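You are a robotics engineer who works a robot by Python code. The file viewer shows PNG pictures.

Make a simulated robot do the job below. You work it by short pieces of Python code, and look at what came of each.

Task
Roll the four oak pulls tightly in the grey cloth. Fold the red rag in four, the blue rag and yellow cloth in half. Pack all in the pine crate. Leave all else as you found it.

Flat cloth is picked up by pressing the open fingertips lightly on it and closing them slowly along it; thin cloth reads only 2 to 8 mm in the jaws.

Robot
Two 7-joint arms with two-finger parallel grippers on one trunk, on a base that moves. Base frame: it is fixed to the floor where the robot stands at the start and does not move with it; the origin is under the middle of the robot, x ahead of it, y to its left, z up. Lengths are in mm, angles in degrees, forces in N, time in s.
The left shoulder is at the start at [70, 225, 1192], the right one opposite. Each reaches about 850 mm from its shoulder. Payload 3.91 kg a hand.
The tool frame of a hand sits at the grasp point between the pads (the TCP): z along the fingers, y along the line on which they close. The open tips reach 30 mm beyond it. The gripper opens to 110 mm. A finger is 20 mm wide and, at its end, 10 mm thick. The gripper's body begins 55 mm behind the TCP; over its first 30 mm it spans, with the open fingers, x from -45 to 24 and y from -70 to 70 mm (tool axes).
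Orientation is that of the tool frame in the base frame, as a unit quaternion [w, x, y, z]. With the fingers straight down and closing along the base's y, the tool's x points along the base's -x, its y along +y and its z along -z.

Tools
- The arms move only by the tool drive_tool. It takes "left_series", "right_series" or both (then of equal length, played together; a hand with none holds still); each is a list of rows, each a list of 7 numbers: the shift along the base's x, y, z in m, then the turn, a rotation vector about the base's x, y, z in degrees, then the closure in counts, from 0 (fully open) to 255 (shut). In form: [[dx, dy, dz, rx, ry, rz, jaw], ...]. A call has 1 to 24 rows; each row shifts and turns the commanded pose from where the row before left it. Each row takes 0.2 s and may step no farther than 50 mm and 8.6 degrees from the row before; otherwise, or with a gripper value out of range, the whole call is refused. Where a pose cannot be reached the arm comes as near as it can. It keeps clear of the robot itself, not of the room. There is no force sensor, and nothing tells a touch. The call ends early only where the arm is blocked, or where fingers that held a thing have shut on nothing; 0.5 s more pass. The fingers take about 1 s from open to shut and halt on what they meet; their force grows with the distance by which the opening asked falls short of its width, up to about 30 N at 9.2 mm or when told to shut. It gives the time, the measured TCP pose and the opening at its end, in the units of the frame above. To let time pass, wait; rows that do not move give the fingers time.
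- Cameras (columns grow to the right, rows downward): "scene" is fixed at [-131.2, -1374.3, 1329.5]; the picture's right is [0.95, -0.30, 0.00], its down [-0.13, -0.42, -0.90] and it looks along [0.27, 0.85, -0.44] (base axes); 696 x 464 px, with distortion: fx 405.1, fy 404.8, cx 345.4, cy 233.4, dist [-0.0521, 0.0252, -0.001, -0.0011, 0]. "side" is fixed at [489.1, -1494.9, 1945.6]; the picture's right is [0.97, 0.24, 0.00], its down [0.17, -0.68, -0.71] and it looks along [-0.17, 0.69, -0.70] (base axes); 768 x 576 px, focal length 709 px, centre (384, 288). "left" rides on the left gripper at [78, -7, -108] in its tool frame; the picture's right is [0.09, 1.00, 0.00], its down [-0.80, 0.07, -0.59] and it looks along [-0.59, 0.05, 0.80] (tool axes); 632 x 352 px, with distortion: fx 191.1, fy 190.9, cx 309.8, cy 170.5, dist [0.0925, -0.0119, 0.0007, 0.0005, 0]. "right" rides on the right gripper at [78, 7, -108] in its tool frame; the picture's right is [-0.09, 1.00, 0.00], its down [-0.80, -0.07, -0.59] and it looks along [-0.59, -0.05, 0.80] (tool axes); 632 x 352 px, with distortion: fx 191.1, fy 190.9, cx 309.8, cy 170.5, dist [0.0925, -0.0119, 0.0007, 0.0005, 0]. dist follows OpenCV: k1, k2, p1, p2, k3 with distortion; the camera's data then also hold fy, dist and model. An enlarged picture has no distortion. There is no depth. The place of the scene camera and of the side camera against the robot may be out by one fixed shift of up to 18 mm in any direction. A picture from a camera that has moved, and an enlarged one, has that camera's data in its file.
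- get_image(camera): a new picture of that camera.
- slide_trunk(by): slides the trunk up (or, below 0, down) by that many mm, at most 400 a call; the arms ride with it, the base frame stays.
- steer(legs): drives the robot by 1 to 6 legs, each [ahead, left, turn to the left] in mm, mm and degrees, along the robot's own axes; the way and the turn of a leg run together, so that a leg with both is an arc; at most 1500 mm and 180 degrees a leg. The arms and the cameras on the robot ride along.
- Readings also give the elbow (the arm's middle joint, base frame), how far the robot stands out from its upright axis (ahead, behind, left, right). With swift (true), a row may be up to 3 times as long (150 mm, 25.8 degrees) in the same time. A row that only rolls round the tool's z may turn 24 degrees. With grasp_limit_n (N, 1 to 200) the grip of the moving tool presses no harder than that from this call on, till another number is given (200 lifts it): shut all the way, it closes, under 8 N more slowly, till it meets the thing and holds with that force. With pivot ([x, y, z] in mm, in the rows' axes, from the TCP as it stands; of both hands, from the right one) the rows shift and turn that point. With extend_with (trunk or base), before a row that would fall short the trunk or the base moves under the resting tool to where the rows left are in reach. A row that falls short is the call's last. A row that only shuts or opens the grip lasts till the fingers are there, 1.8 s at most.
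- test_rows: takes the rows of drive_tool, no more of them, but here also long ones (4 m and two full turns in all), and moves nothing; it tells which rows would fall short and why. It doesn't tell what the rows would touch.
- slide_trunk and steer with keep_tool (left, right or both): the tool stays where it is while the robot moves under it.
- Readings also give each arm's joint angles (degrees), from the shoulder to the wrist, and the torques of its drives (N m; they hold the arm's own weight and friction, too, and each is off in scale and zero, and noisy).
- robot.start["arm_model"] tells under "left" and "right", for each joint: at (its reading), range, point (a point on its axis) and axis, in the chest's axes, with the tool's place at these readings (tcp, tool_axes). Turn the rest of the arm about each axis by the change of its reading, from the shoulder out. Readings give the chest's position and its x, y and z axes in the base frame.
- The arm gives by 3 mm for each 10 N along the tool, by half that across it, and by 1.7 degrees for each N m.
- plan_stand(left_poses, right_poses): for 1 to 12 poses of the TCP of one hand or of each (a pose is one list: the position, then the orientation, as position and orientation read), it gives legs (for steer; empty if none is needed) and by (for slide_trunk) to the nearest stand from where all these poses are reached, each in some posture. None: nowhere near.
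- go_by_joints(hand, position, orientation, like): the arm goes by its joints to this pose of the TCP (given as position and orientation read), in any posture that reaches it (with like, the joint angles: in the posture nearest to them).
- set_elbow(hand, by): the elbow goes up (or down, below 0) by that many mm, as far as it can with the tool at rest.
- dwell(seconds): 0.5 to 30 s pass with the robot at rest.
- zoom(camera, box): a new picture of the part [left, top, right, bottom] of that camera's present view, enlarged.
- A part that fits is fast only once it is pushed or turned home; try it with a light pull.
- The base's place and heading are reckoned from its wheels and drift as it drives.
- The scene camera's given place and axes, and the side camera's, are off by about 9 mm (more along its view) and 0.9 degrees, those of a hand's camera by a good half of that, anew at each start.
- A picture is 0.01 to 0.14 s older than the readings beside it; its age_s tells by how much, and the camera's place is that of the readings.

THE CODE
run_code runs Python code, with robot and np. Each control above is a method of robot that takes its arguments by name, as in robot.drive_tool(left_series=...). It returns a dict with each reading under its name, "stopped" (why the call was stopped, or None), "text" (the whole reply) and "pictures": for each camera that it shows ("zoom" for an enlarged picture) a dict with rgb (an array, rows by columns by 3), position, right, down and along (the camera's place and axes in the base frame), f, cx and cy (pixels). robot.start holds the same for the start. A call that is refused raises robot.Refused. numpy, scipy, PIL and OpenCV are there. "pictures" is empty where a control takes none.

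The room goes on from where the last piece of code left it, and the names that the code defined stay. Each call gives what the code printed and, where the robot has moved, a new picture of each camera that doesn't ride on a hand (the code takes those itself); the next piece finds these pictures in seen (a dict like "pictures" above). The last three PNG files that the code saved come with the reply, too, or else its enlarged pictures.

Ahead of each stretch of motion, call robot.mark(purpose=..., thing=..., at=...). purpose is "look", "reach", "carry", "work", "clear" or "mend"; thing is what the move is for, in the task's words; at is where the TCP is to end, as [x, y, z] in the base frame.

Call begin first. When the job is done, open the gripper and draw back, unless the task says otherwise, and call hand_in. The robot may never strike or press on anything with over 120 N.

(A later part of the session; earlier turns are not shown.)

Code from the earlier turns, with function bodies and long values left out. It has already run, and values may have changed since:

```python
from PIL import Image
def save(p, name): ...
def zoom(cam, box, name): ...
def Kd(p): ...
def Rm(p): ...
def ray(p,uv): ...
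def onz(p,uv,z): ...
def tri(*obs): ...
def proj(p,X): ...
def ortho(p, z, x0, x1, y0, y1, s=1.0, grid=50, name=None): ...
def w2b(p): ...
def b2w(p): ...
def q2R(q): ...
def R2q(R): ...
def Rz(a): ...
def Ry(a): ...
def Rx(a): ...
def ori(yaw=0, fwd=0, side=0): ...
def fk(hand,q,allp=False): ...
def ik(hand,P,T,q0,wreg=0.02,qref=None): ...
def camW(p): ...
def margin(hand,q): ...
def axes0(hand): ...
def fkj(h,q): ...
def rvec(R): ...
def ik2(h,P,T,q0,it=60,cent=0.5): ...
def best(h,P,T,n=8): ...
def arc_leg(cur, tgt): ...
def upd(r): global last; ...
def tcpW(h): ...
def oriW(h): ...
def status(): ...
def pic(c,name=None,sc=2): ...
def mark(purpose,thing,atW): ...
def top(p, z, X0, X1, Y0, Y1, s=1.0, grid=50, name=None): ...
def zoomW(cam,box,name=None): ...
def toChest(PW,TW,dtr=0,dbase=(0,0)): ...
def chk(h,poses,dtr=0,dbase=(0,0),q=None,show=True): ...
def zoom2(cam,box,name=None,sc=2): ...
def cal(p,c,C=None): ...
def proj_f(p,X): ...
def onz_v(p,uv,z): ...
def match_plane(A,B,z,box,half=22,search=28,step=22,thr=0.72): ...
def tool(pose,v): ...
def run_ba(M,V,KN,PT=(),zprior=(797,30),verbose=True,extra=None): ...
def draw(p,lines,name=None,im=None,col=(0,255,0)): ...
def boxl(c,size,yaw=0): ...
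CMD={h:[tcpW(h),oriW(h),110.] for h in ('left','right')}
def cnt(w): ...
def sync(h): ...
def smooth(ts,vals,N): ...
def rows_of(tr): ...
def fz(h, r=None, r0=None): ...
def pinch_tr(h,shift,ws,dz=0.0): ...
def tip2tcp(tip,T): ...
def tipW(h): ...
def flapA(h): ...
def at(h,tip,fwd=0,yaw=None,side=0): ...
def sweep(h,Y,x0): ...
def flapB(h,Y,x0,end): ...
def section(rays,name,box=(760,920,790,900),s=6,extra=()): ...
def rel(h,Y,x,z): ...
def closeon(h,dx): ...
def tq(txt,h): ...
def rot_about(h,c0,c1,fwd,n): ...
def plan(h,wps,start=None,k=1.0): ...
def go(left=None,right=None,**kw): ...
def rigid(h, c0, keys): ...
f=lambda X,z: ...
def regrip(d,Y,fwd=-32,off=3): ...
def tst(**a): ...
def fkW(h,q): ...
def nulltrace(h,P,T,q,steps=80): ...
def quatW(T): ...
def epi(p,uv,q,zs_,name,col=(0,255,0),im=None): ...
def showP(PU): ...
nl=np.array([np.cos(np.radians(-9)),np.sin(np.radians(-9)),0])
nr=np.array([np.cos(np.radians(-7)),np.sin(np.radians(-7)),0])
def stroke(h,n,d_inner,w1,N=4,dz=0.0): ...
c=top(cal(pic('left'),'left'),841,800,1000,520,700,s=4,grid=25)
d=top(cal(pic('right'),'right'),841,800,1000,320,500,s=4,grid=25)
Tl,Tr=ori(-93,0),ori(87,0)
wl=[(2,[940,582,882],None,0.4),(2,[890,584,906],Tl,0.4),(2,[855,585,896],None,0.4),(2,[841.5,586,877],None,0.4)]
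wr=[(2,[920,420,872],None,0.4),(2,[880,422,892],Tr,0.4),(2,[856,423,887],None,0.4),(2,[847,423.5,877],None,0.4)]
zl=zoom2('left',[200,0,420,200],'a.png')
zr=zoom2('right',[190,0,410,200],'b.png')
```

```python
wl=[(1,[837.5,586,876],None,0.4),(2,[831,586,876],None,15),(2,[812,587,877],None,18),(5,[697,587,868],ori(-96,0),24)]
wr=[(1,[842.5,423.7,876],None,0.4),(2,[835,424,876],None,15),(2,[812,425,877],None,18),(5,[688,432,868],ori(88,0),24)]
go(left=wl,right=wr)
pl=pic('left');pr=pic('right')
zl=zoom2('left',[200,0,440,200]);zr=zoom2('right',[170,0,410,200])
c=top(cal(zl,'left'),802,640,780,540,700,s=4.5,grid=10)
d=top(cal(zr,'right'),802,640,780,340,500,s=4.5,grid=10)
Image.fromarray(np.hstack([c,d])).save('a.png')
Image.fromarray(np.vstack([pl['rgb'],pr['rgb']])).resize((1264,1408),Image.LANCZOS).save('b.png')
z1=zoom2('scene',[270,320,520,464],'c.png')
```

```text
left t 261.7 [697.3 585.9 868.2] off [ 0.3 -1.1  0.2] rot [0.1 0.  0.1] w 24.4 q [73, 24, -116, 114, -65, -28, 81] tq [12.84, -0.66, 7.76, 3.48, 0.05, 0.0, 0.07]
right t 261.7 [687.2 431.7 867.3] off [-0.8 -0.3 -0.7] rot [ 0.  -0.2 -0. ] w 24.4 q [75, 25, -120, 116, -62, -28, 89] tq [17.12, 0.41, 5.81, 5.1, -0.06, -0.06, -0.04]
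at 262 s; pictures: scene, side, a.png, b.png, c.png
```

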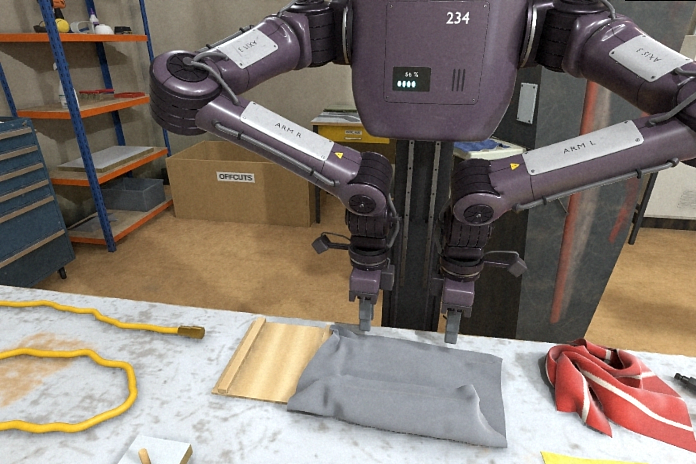

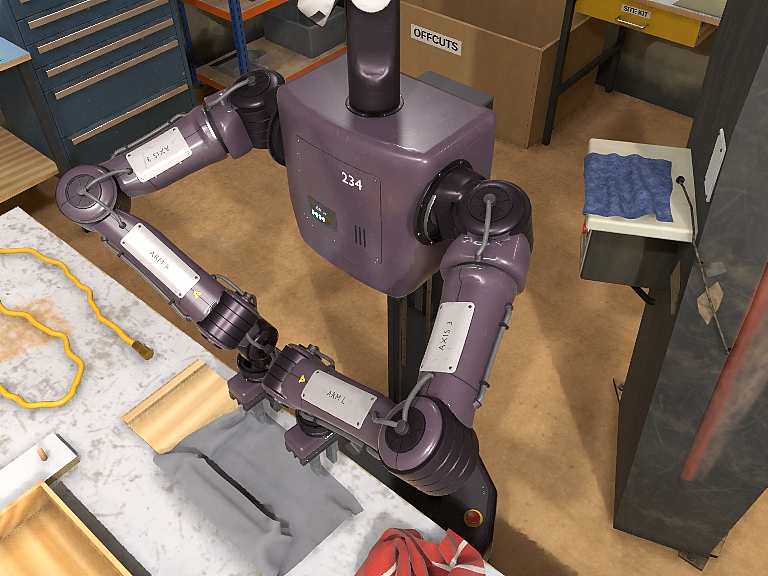

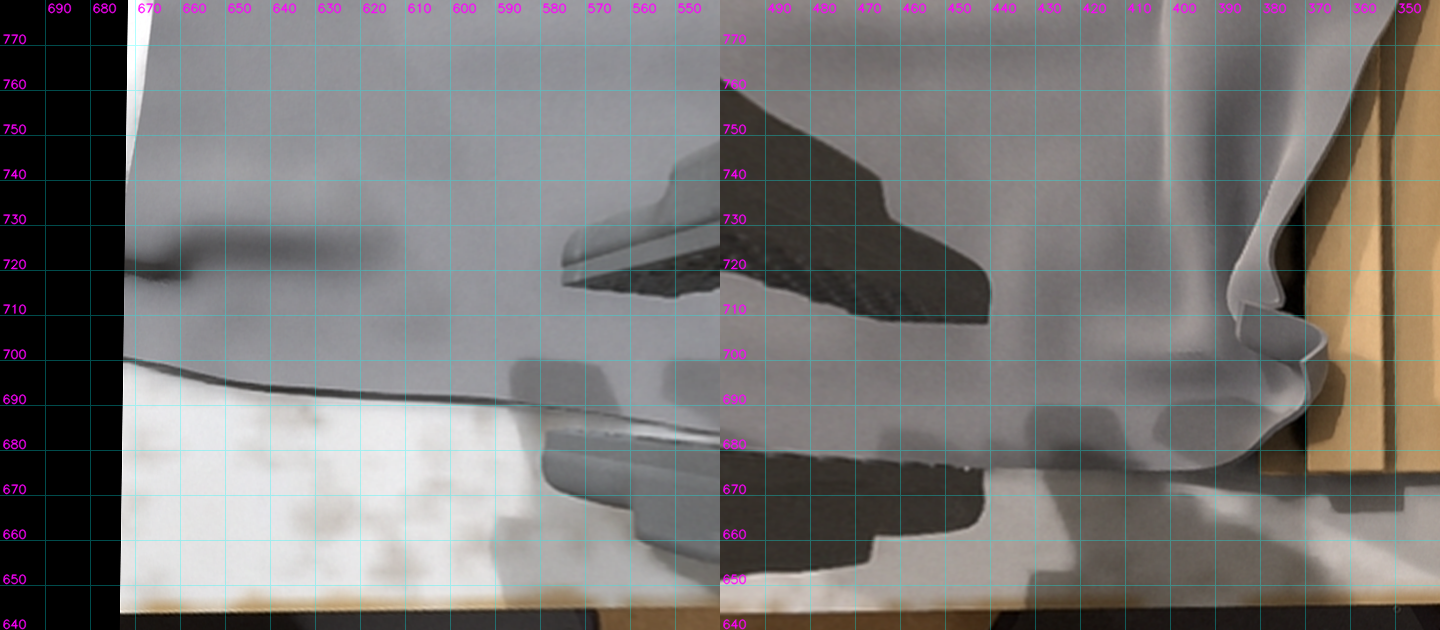

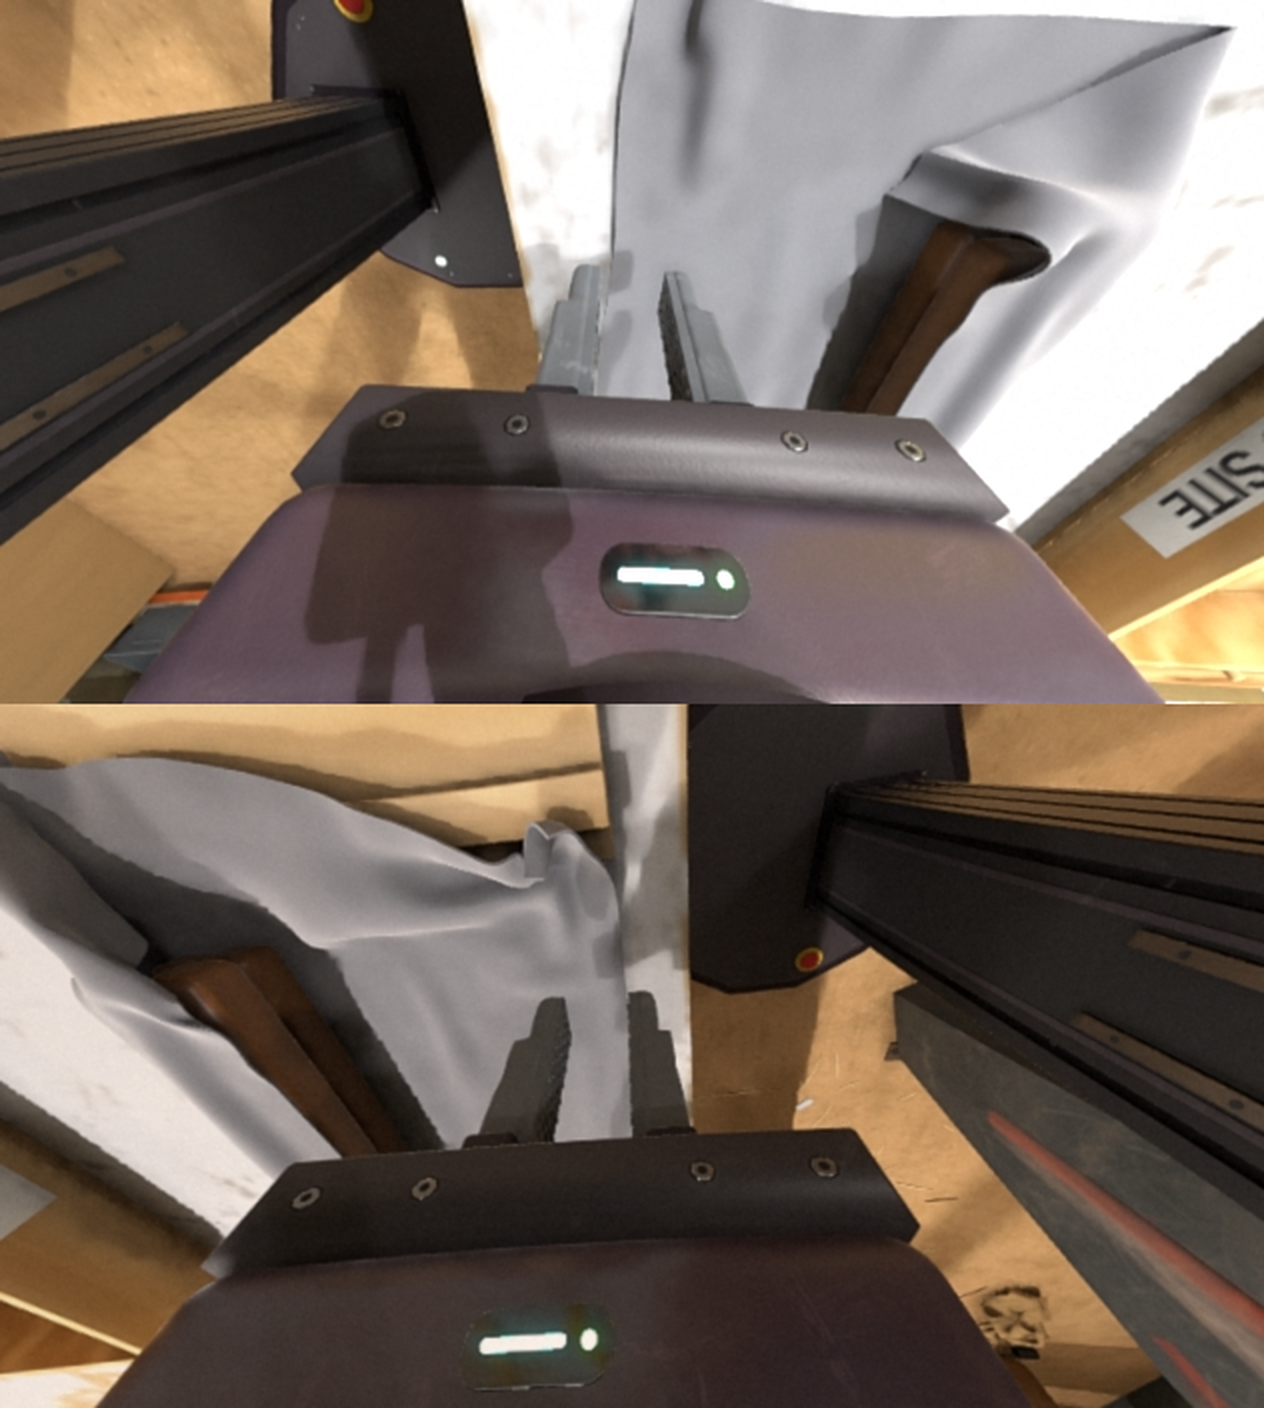

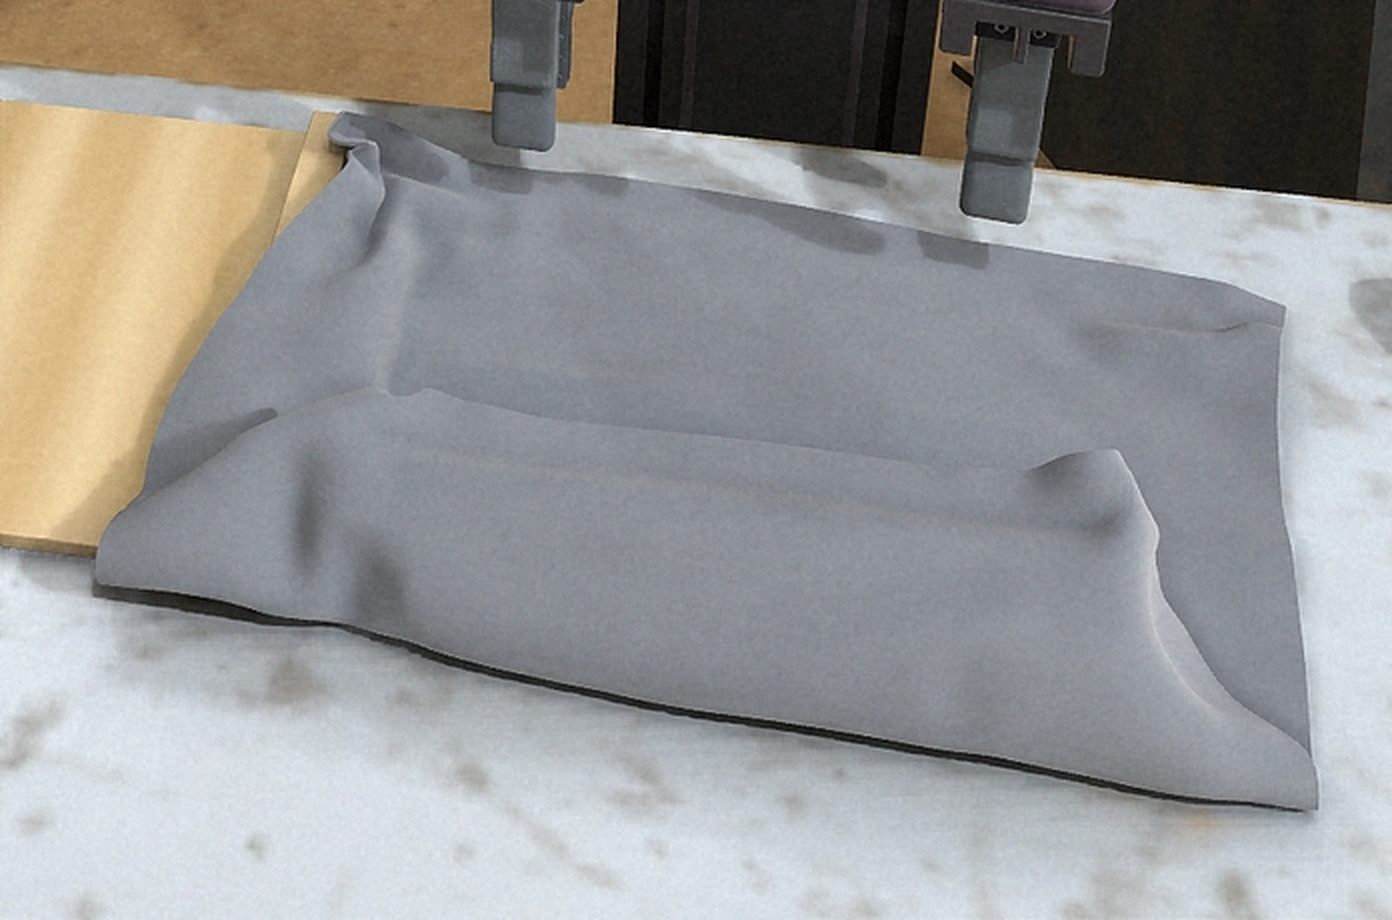

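```python
nl=np.array([np.cos(np.radians(-5)),np.sin(np.radians(-5)),0]);nr=np.array([np.cos(np.radians(-2)),np.sin(np.radians(-2)),0])
mark('reach','grey cloth',[705,583,830])
go(left=[(2,[704,583,846],ori(-95,0),20),(2,[704.6,583,829.8],None,20)],right=[(2,[691,429,846],None,20),(2,[691.3,429,830.2],None,20)])
go(left=pinch_tr('left',8.5*nl,[15,10,5,0.4,0.4]),right=pinch_tr('right',8.5*nr,[15,10,5,0.4,0.4]))
pl=pic('left');pr=pic('right')
Image.fromarray(np.vstack([pl['rgb'],pr['rgb']])).resize((1264,1408),Image.LANCZOS).save('b.png')
z1=zoom2('scene',[270,320,520,464]);z2=zoom2('side',[130,400,370,576])
a=top(cal(z2,'side'),843,760,940,320,680,s=3,grid=25);b=top(cal(z1,'scene'),803,760,940,320,680,s=3,grid=25)
Image.fromarray(np.vstack([a,b])).save('a.png')
```

```text
left t 263.4 [704.5 581.5 831.7] off [-0.1 -1.5  1.9] rot [ 0.   0.  -0.1] w 17.6 q [69, 23, -117, 106, -60, -29, 76] tq [12.19, 0.38, 6.69, 2.86, 0.07, -0.09, 0.07]
right t 263.4 [691.4 428.9 831.6] off [ 0.1 -0.1  1.4] rot [ 0.  -0.1 -0. ] w 20.0 q [72, 24, -123, 110, -56, -29, 83] tq [15.0, 0.58, 4.66, 4.0, 0.2, 0.03, -0.05]
left t 265.1 [713.2 580.6 831.9] off [ 0.2 -1.7  2.1] rot [0.  0.  0.1] w 1.6 q [70, 22, -118, 105, -60, -27, 76] tq [12.36, 1.0, 6.97, 2.59, -0.22, -0.22, 0.05]
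right t 265.1 [699.  428.8 831.6] off [-0.8  0.1  1.4] rot [0.2 0.  0.1] w 2.8 q [72, 25, -122, 109, -56, -28, 82] tq [15.24, 1.23, 3.9, 2.42, -0.3, -0.29, -0.05]
at 265 s; pictures: scene, side, b.png, a.png
```

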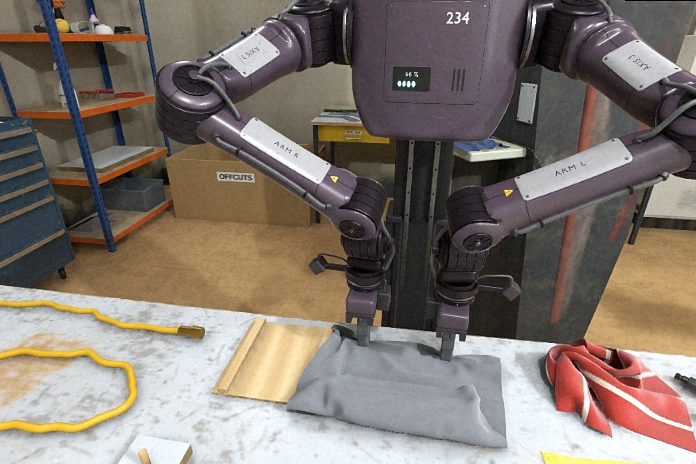

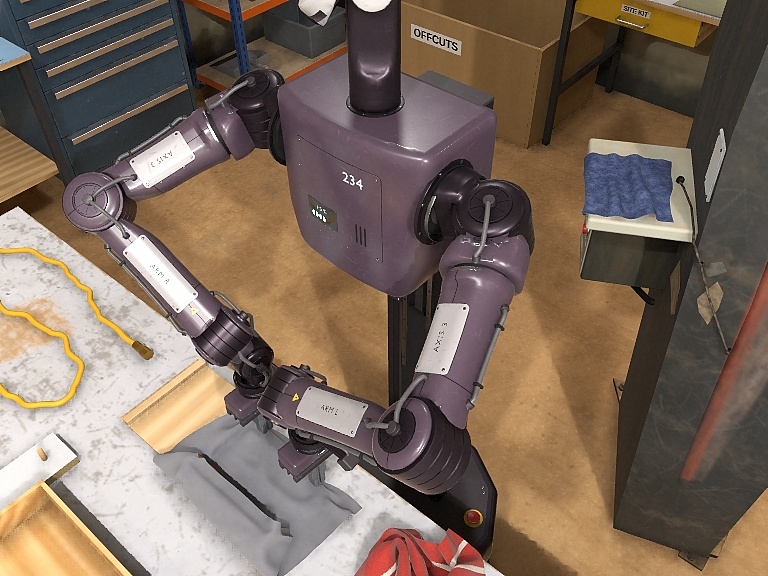

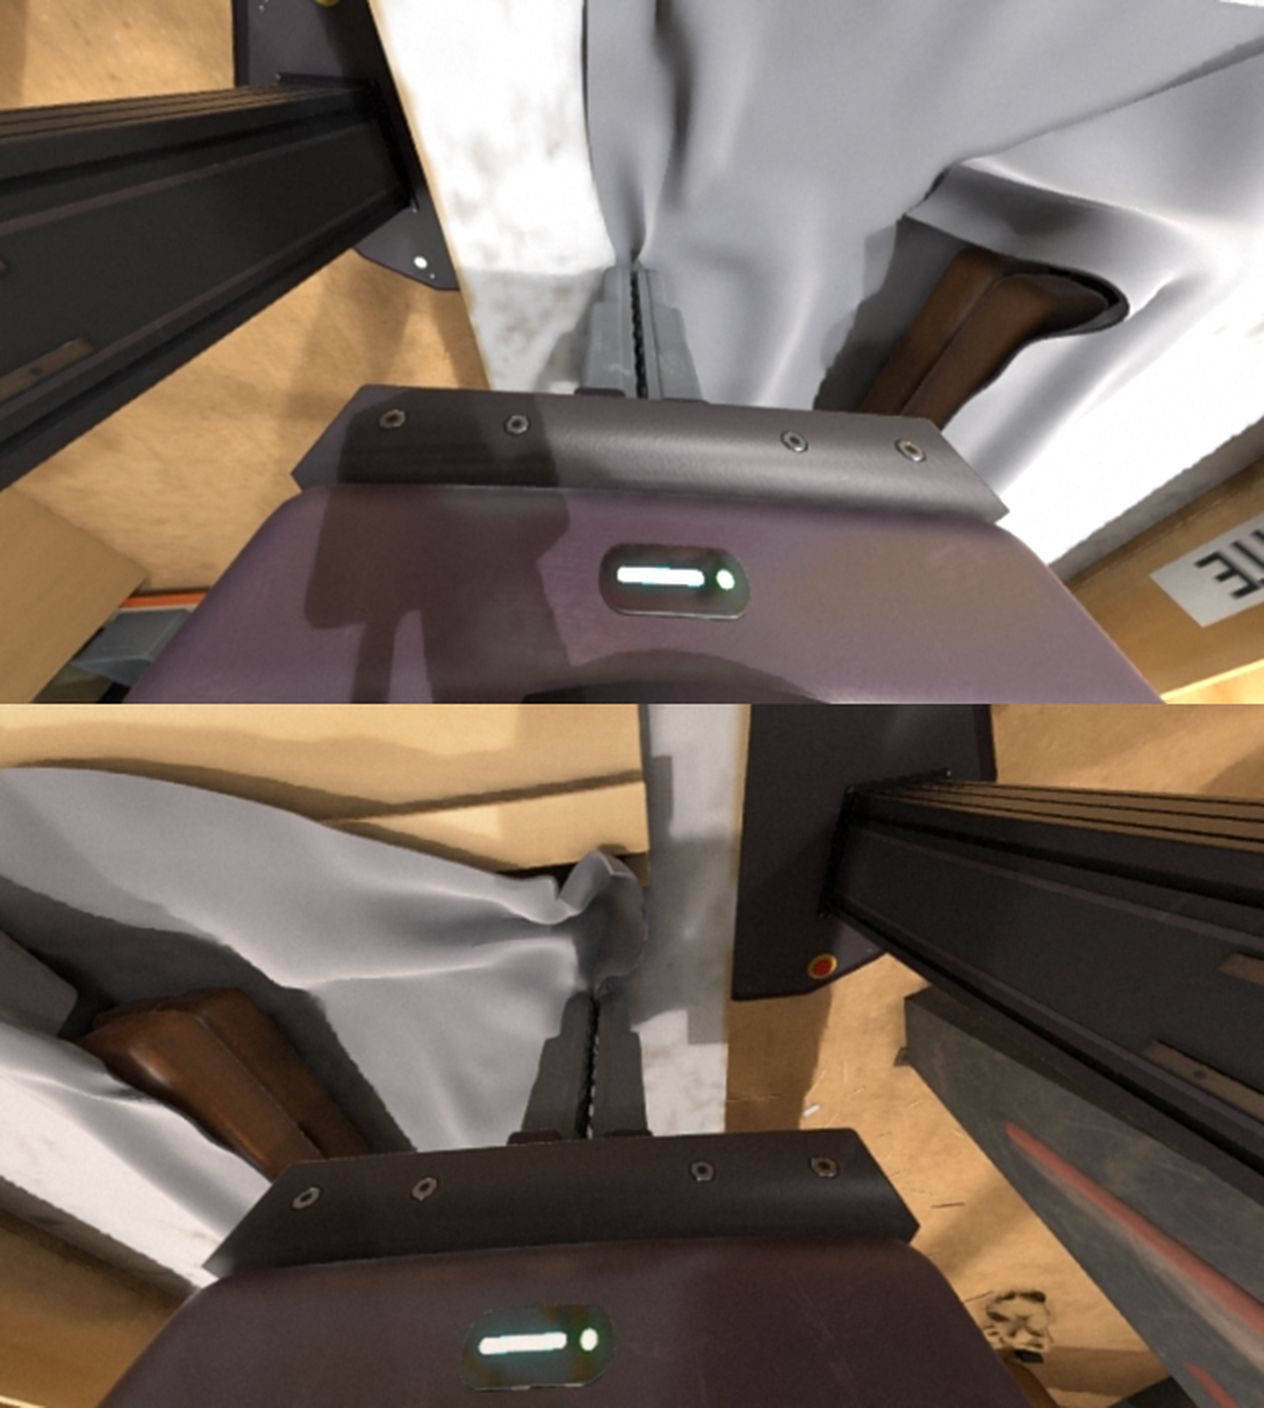

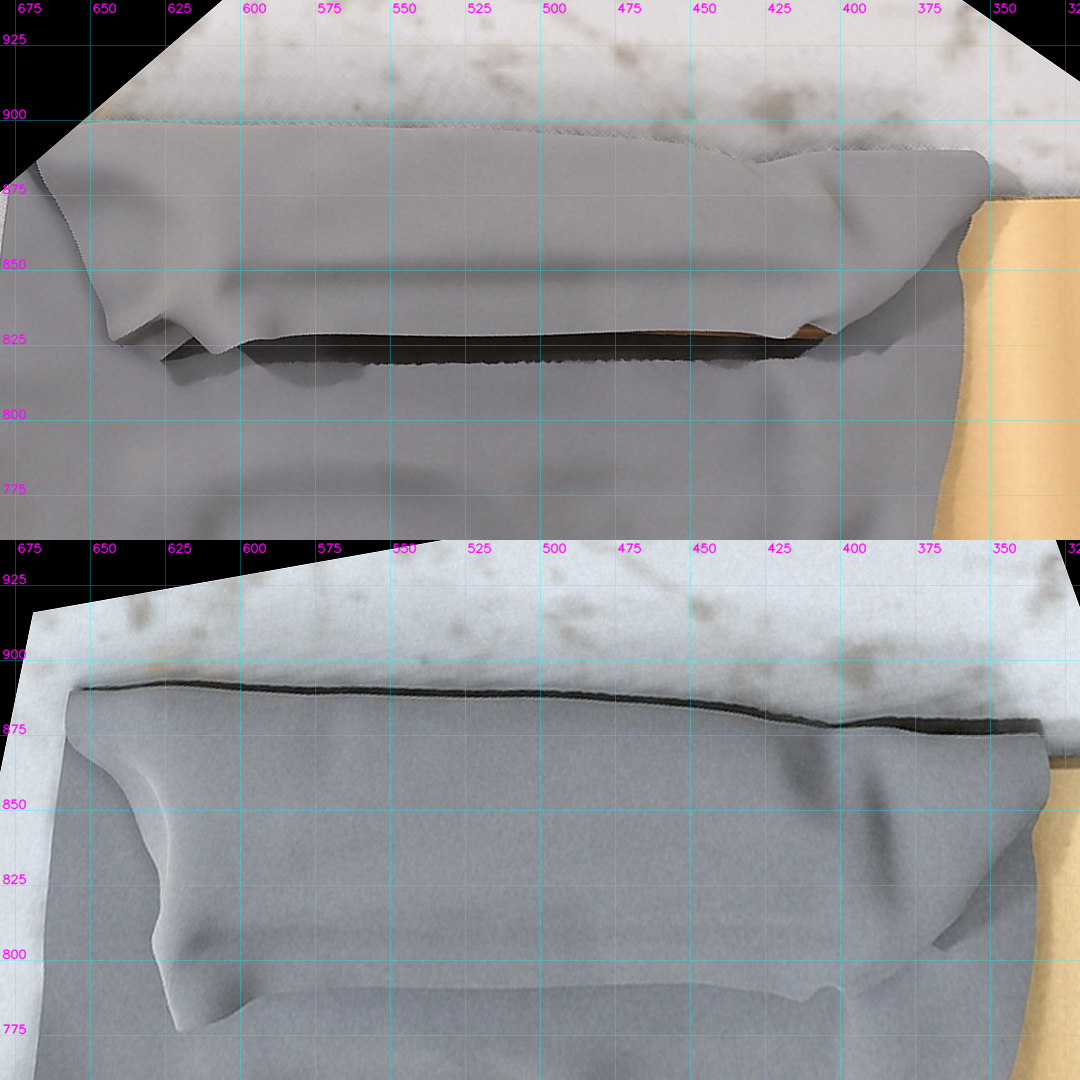

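```python
L,R_=cal(pl,'left'),cal(pr,'right')
for uv in [(975,300),(935,350),(900,405)]: print('L seam',np.round(onz(L,(uv[0]/2,uv[1]/2),821.6),1))
for uv in [(935,290),(900,350),(868,405)]: print('L bottom',np.round(onz(L,(uv[0]/2,uv[1]/2),804),1))
for uv in [(215,1040),(265,1095),(320,1150)]: print('R seam',np.round(onz(R_,(uv[0]/2,(uv[1]-704)/2),821.6),1))
for uv in [(265,1020),(315,1085),(365,1150)]: print('R bottom',np.round(onz(R_,(uv[0]/2,(uv[1]-704)/2),804),1))
```

```text
L seam [831.1 586.1 821.6]
L seam [829.1 564.3 821.6]
L seam [829.5 534.4 821.6]
L bottom [832.5 580.  804. ]
L bottom [832.8 550.2 804. ]
L bottom [832.8 515.6 804. ]
R seam [829.3 412.6 821.6]
R seam [830.1 439.  821.6]
R seam [828.6 472.9 821.6]
R bottom [827.8 415.8 804. ]
R bottom [829.1 450.1 804. ]
R bottom [830.  495.5 804. ]
at 265 s; pictures: none, as the robot has not moved
```

```python
zl=zoom2('left',[410,90,600,215]);zr=zoom2('right',[20,110,220,235])
def enh(p,g=0.55): 
    return (255*(p['rgb']/255.)**g).astype(np.uint8)
L,R_=cal(zl,'left'),cal(zr,'right')
st=lambda Xc,yaw:[l for dx in(-10,10) for z in (811.6,831.6) for l in boxl([Xc+dx,502,z],[20,200,20],yaw)]
Image.fromarray(np.vstack([enh(zl),draw(L,st(850.3,-1),im=enh(zl))])).save('a.png')
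Image.fromarray(np.vstack([enh(zr),draw(R_,st(850.3,-1),im=enh(zr))])).save('b.png')
zd=zoom2('side',[160,430,320,576]);draw(cal(zd,'side'),st(850.3,-1),name='c.png')
```

```text
at 265 s; pictures: a.png, b.png, c.png
```

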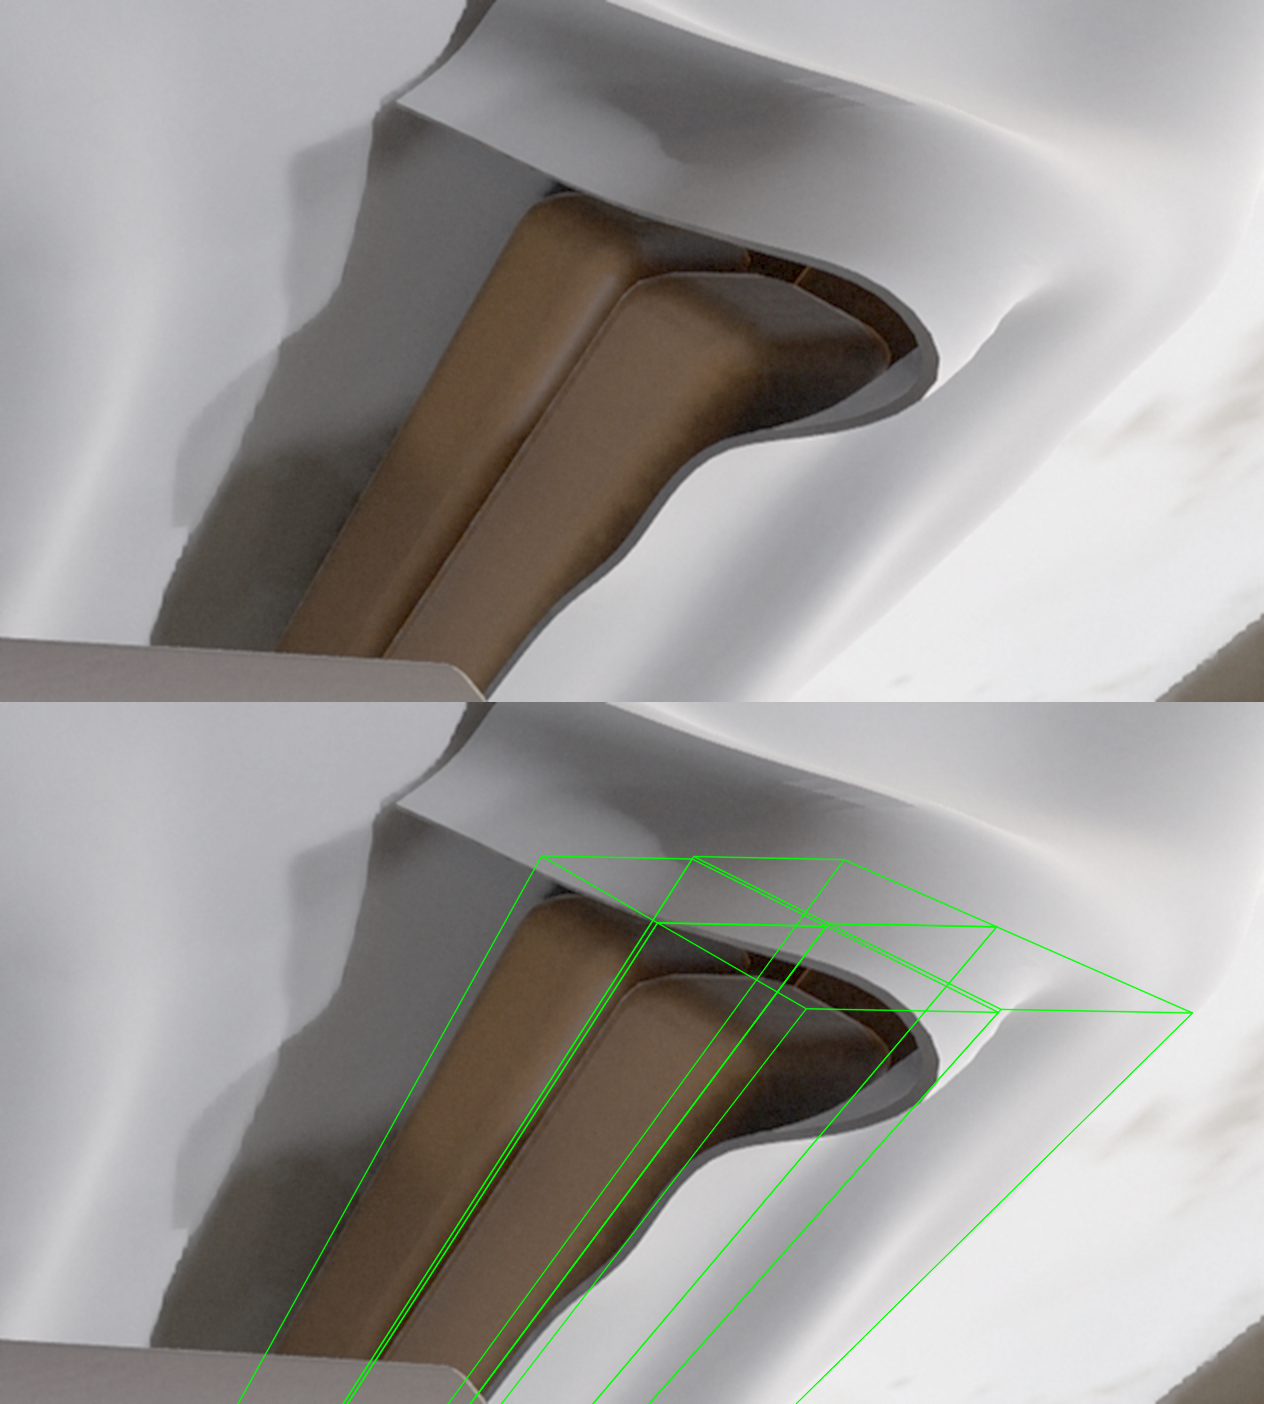

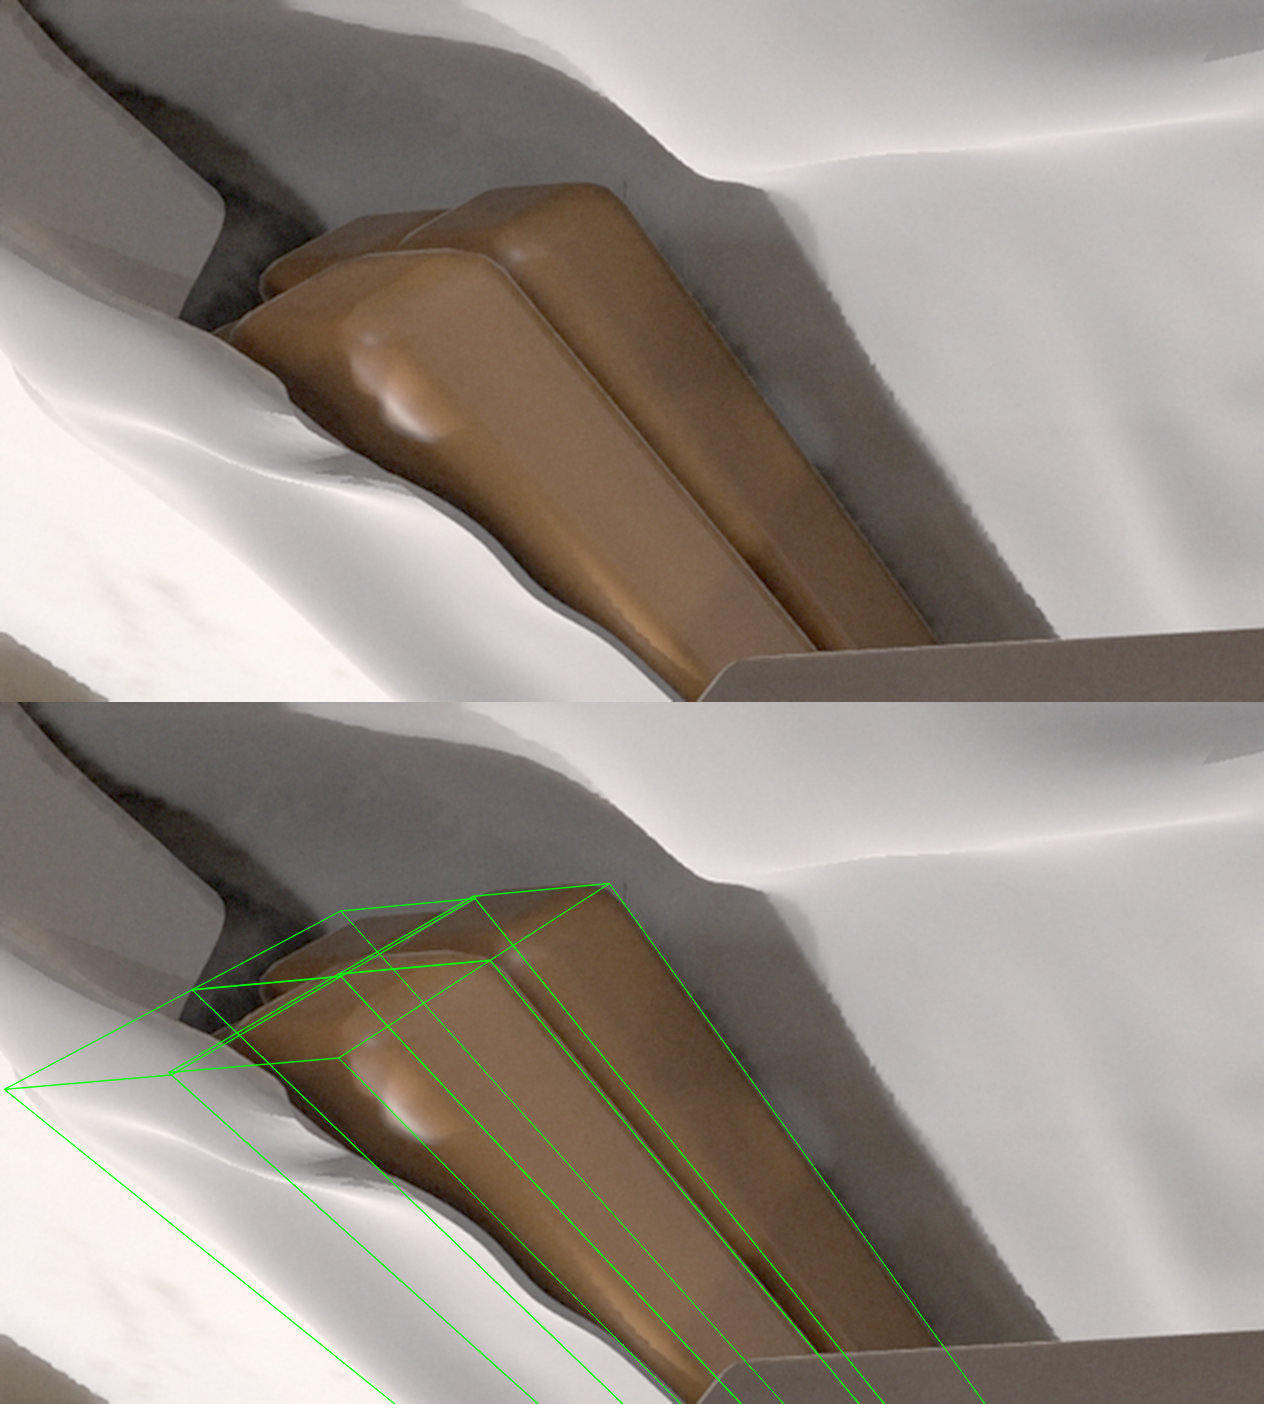

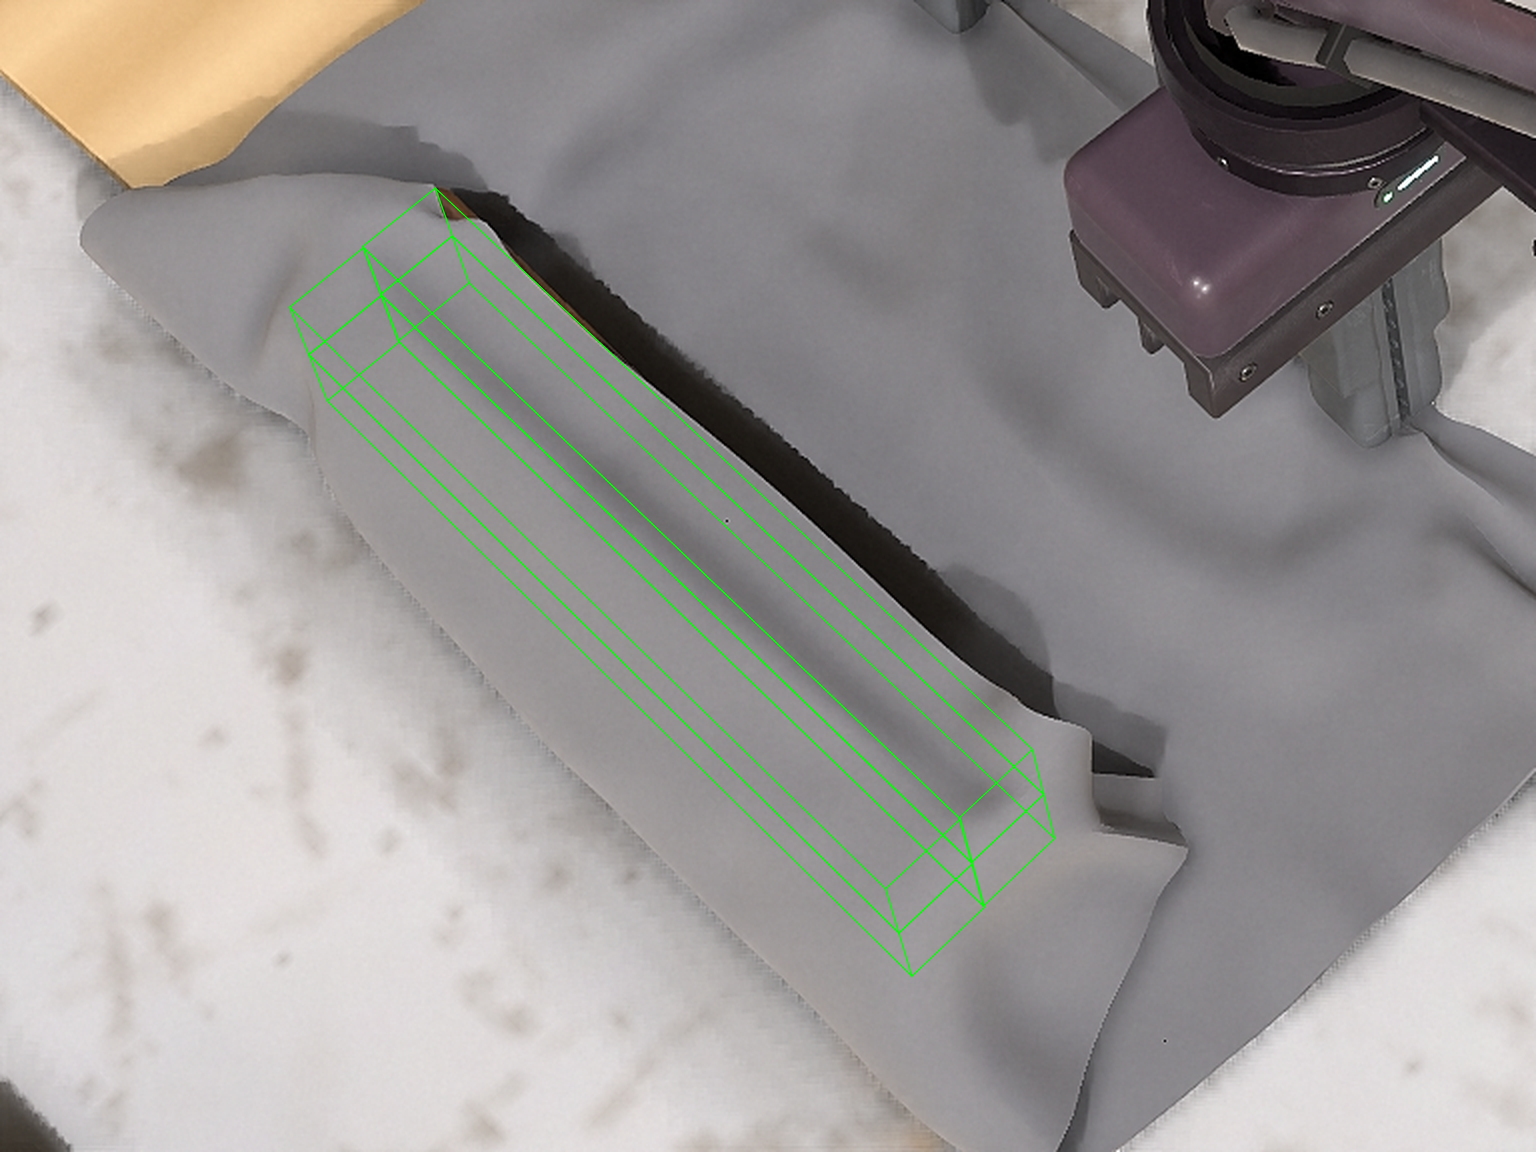

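```python
Tl,Tr=ori(-91,0),ori(89,0)
wl=[(2,[730,582,880],None,0.4),(2,[785,582,932],Tl,0.4),(2,[855,582,938],None,0.4),(2,[905,582,905],None,0.4),(2,[922,582,885],None,0.4),(3,[942,582,881],None,0.4)]
wr=[(2,[718,429,882],None,0.4),(2,[779,429,937],Tr,0.4),(2,[855,429,944],None,0.4),(2,[909,429,907],None,0.4),(2,[926,429,885],None,0.4),(3,[944,429,881],None,0.4)]
mark('work','grey cloth',[942,582,881])
go(left=wl,right=wr)
pl=pic('left');pr=pic('right')
Image.fromarray(np.vstack([pl['rgb'],pr['rgb']])).resize((1264,1408),Image.LANCZOS).save('b.png')
z1=zoom2('scene',[270,320,520,464],'c.png');z2=zoom2('side',[130,400,370,576],'a.png')
```

```text
left t 268.7 [942.9 580.8 881.2] off [ 0.9 -1.2  0.2] rot [0.3 0.1 0. ] w 1.6 q [79, 12, -110, 65, -65, -1, 54] tq [19.86, 0.13, 8.87, -0.42, -0.12, -0.17, 0.0]
right t 268.7 [944.2 429.1 880.1] off [ 0.2  0.1 -0.9] rot [-0.2 -0.  -0.2] w 2.8 q [82, 13, -115, 67, -62, 2, 57] tq [25.54, 0.03, 6.25, -0.33, -0.03, -0.04, -0.03]
at 269 s; pictures: scene, side, b.png, c.png, a.png
```

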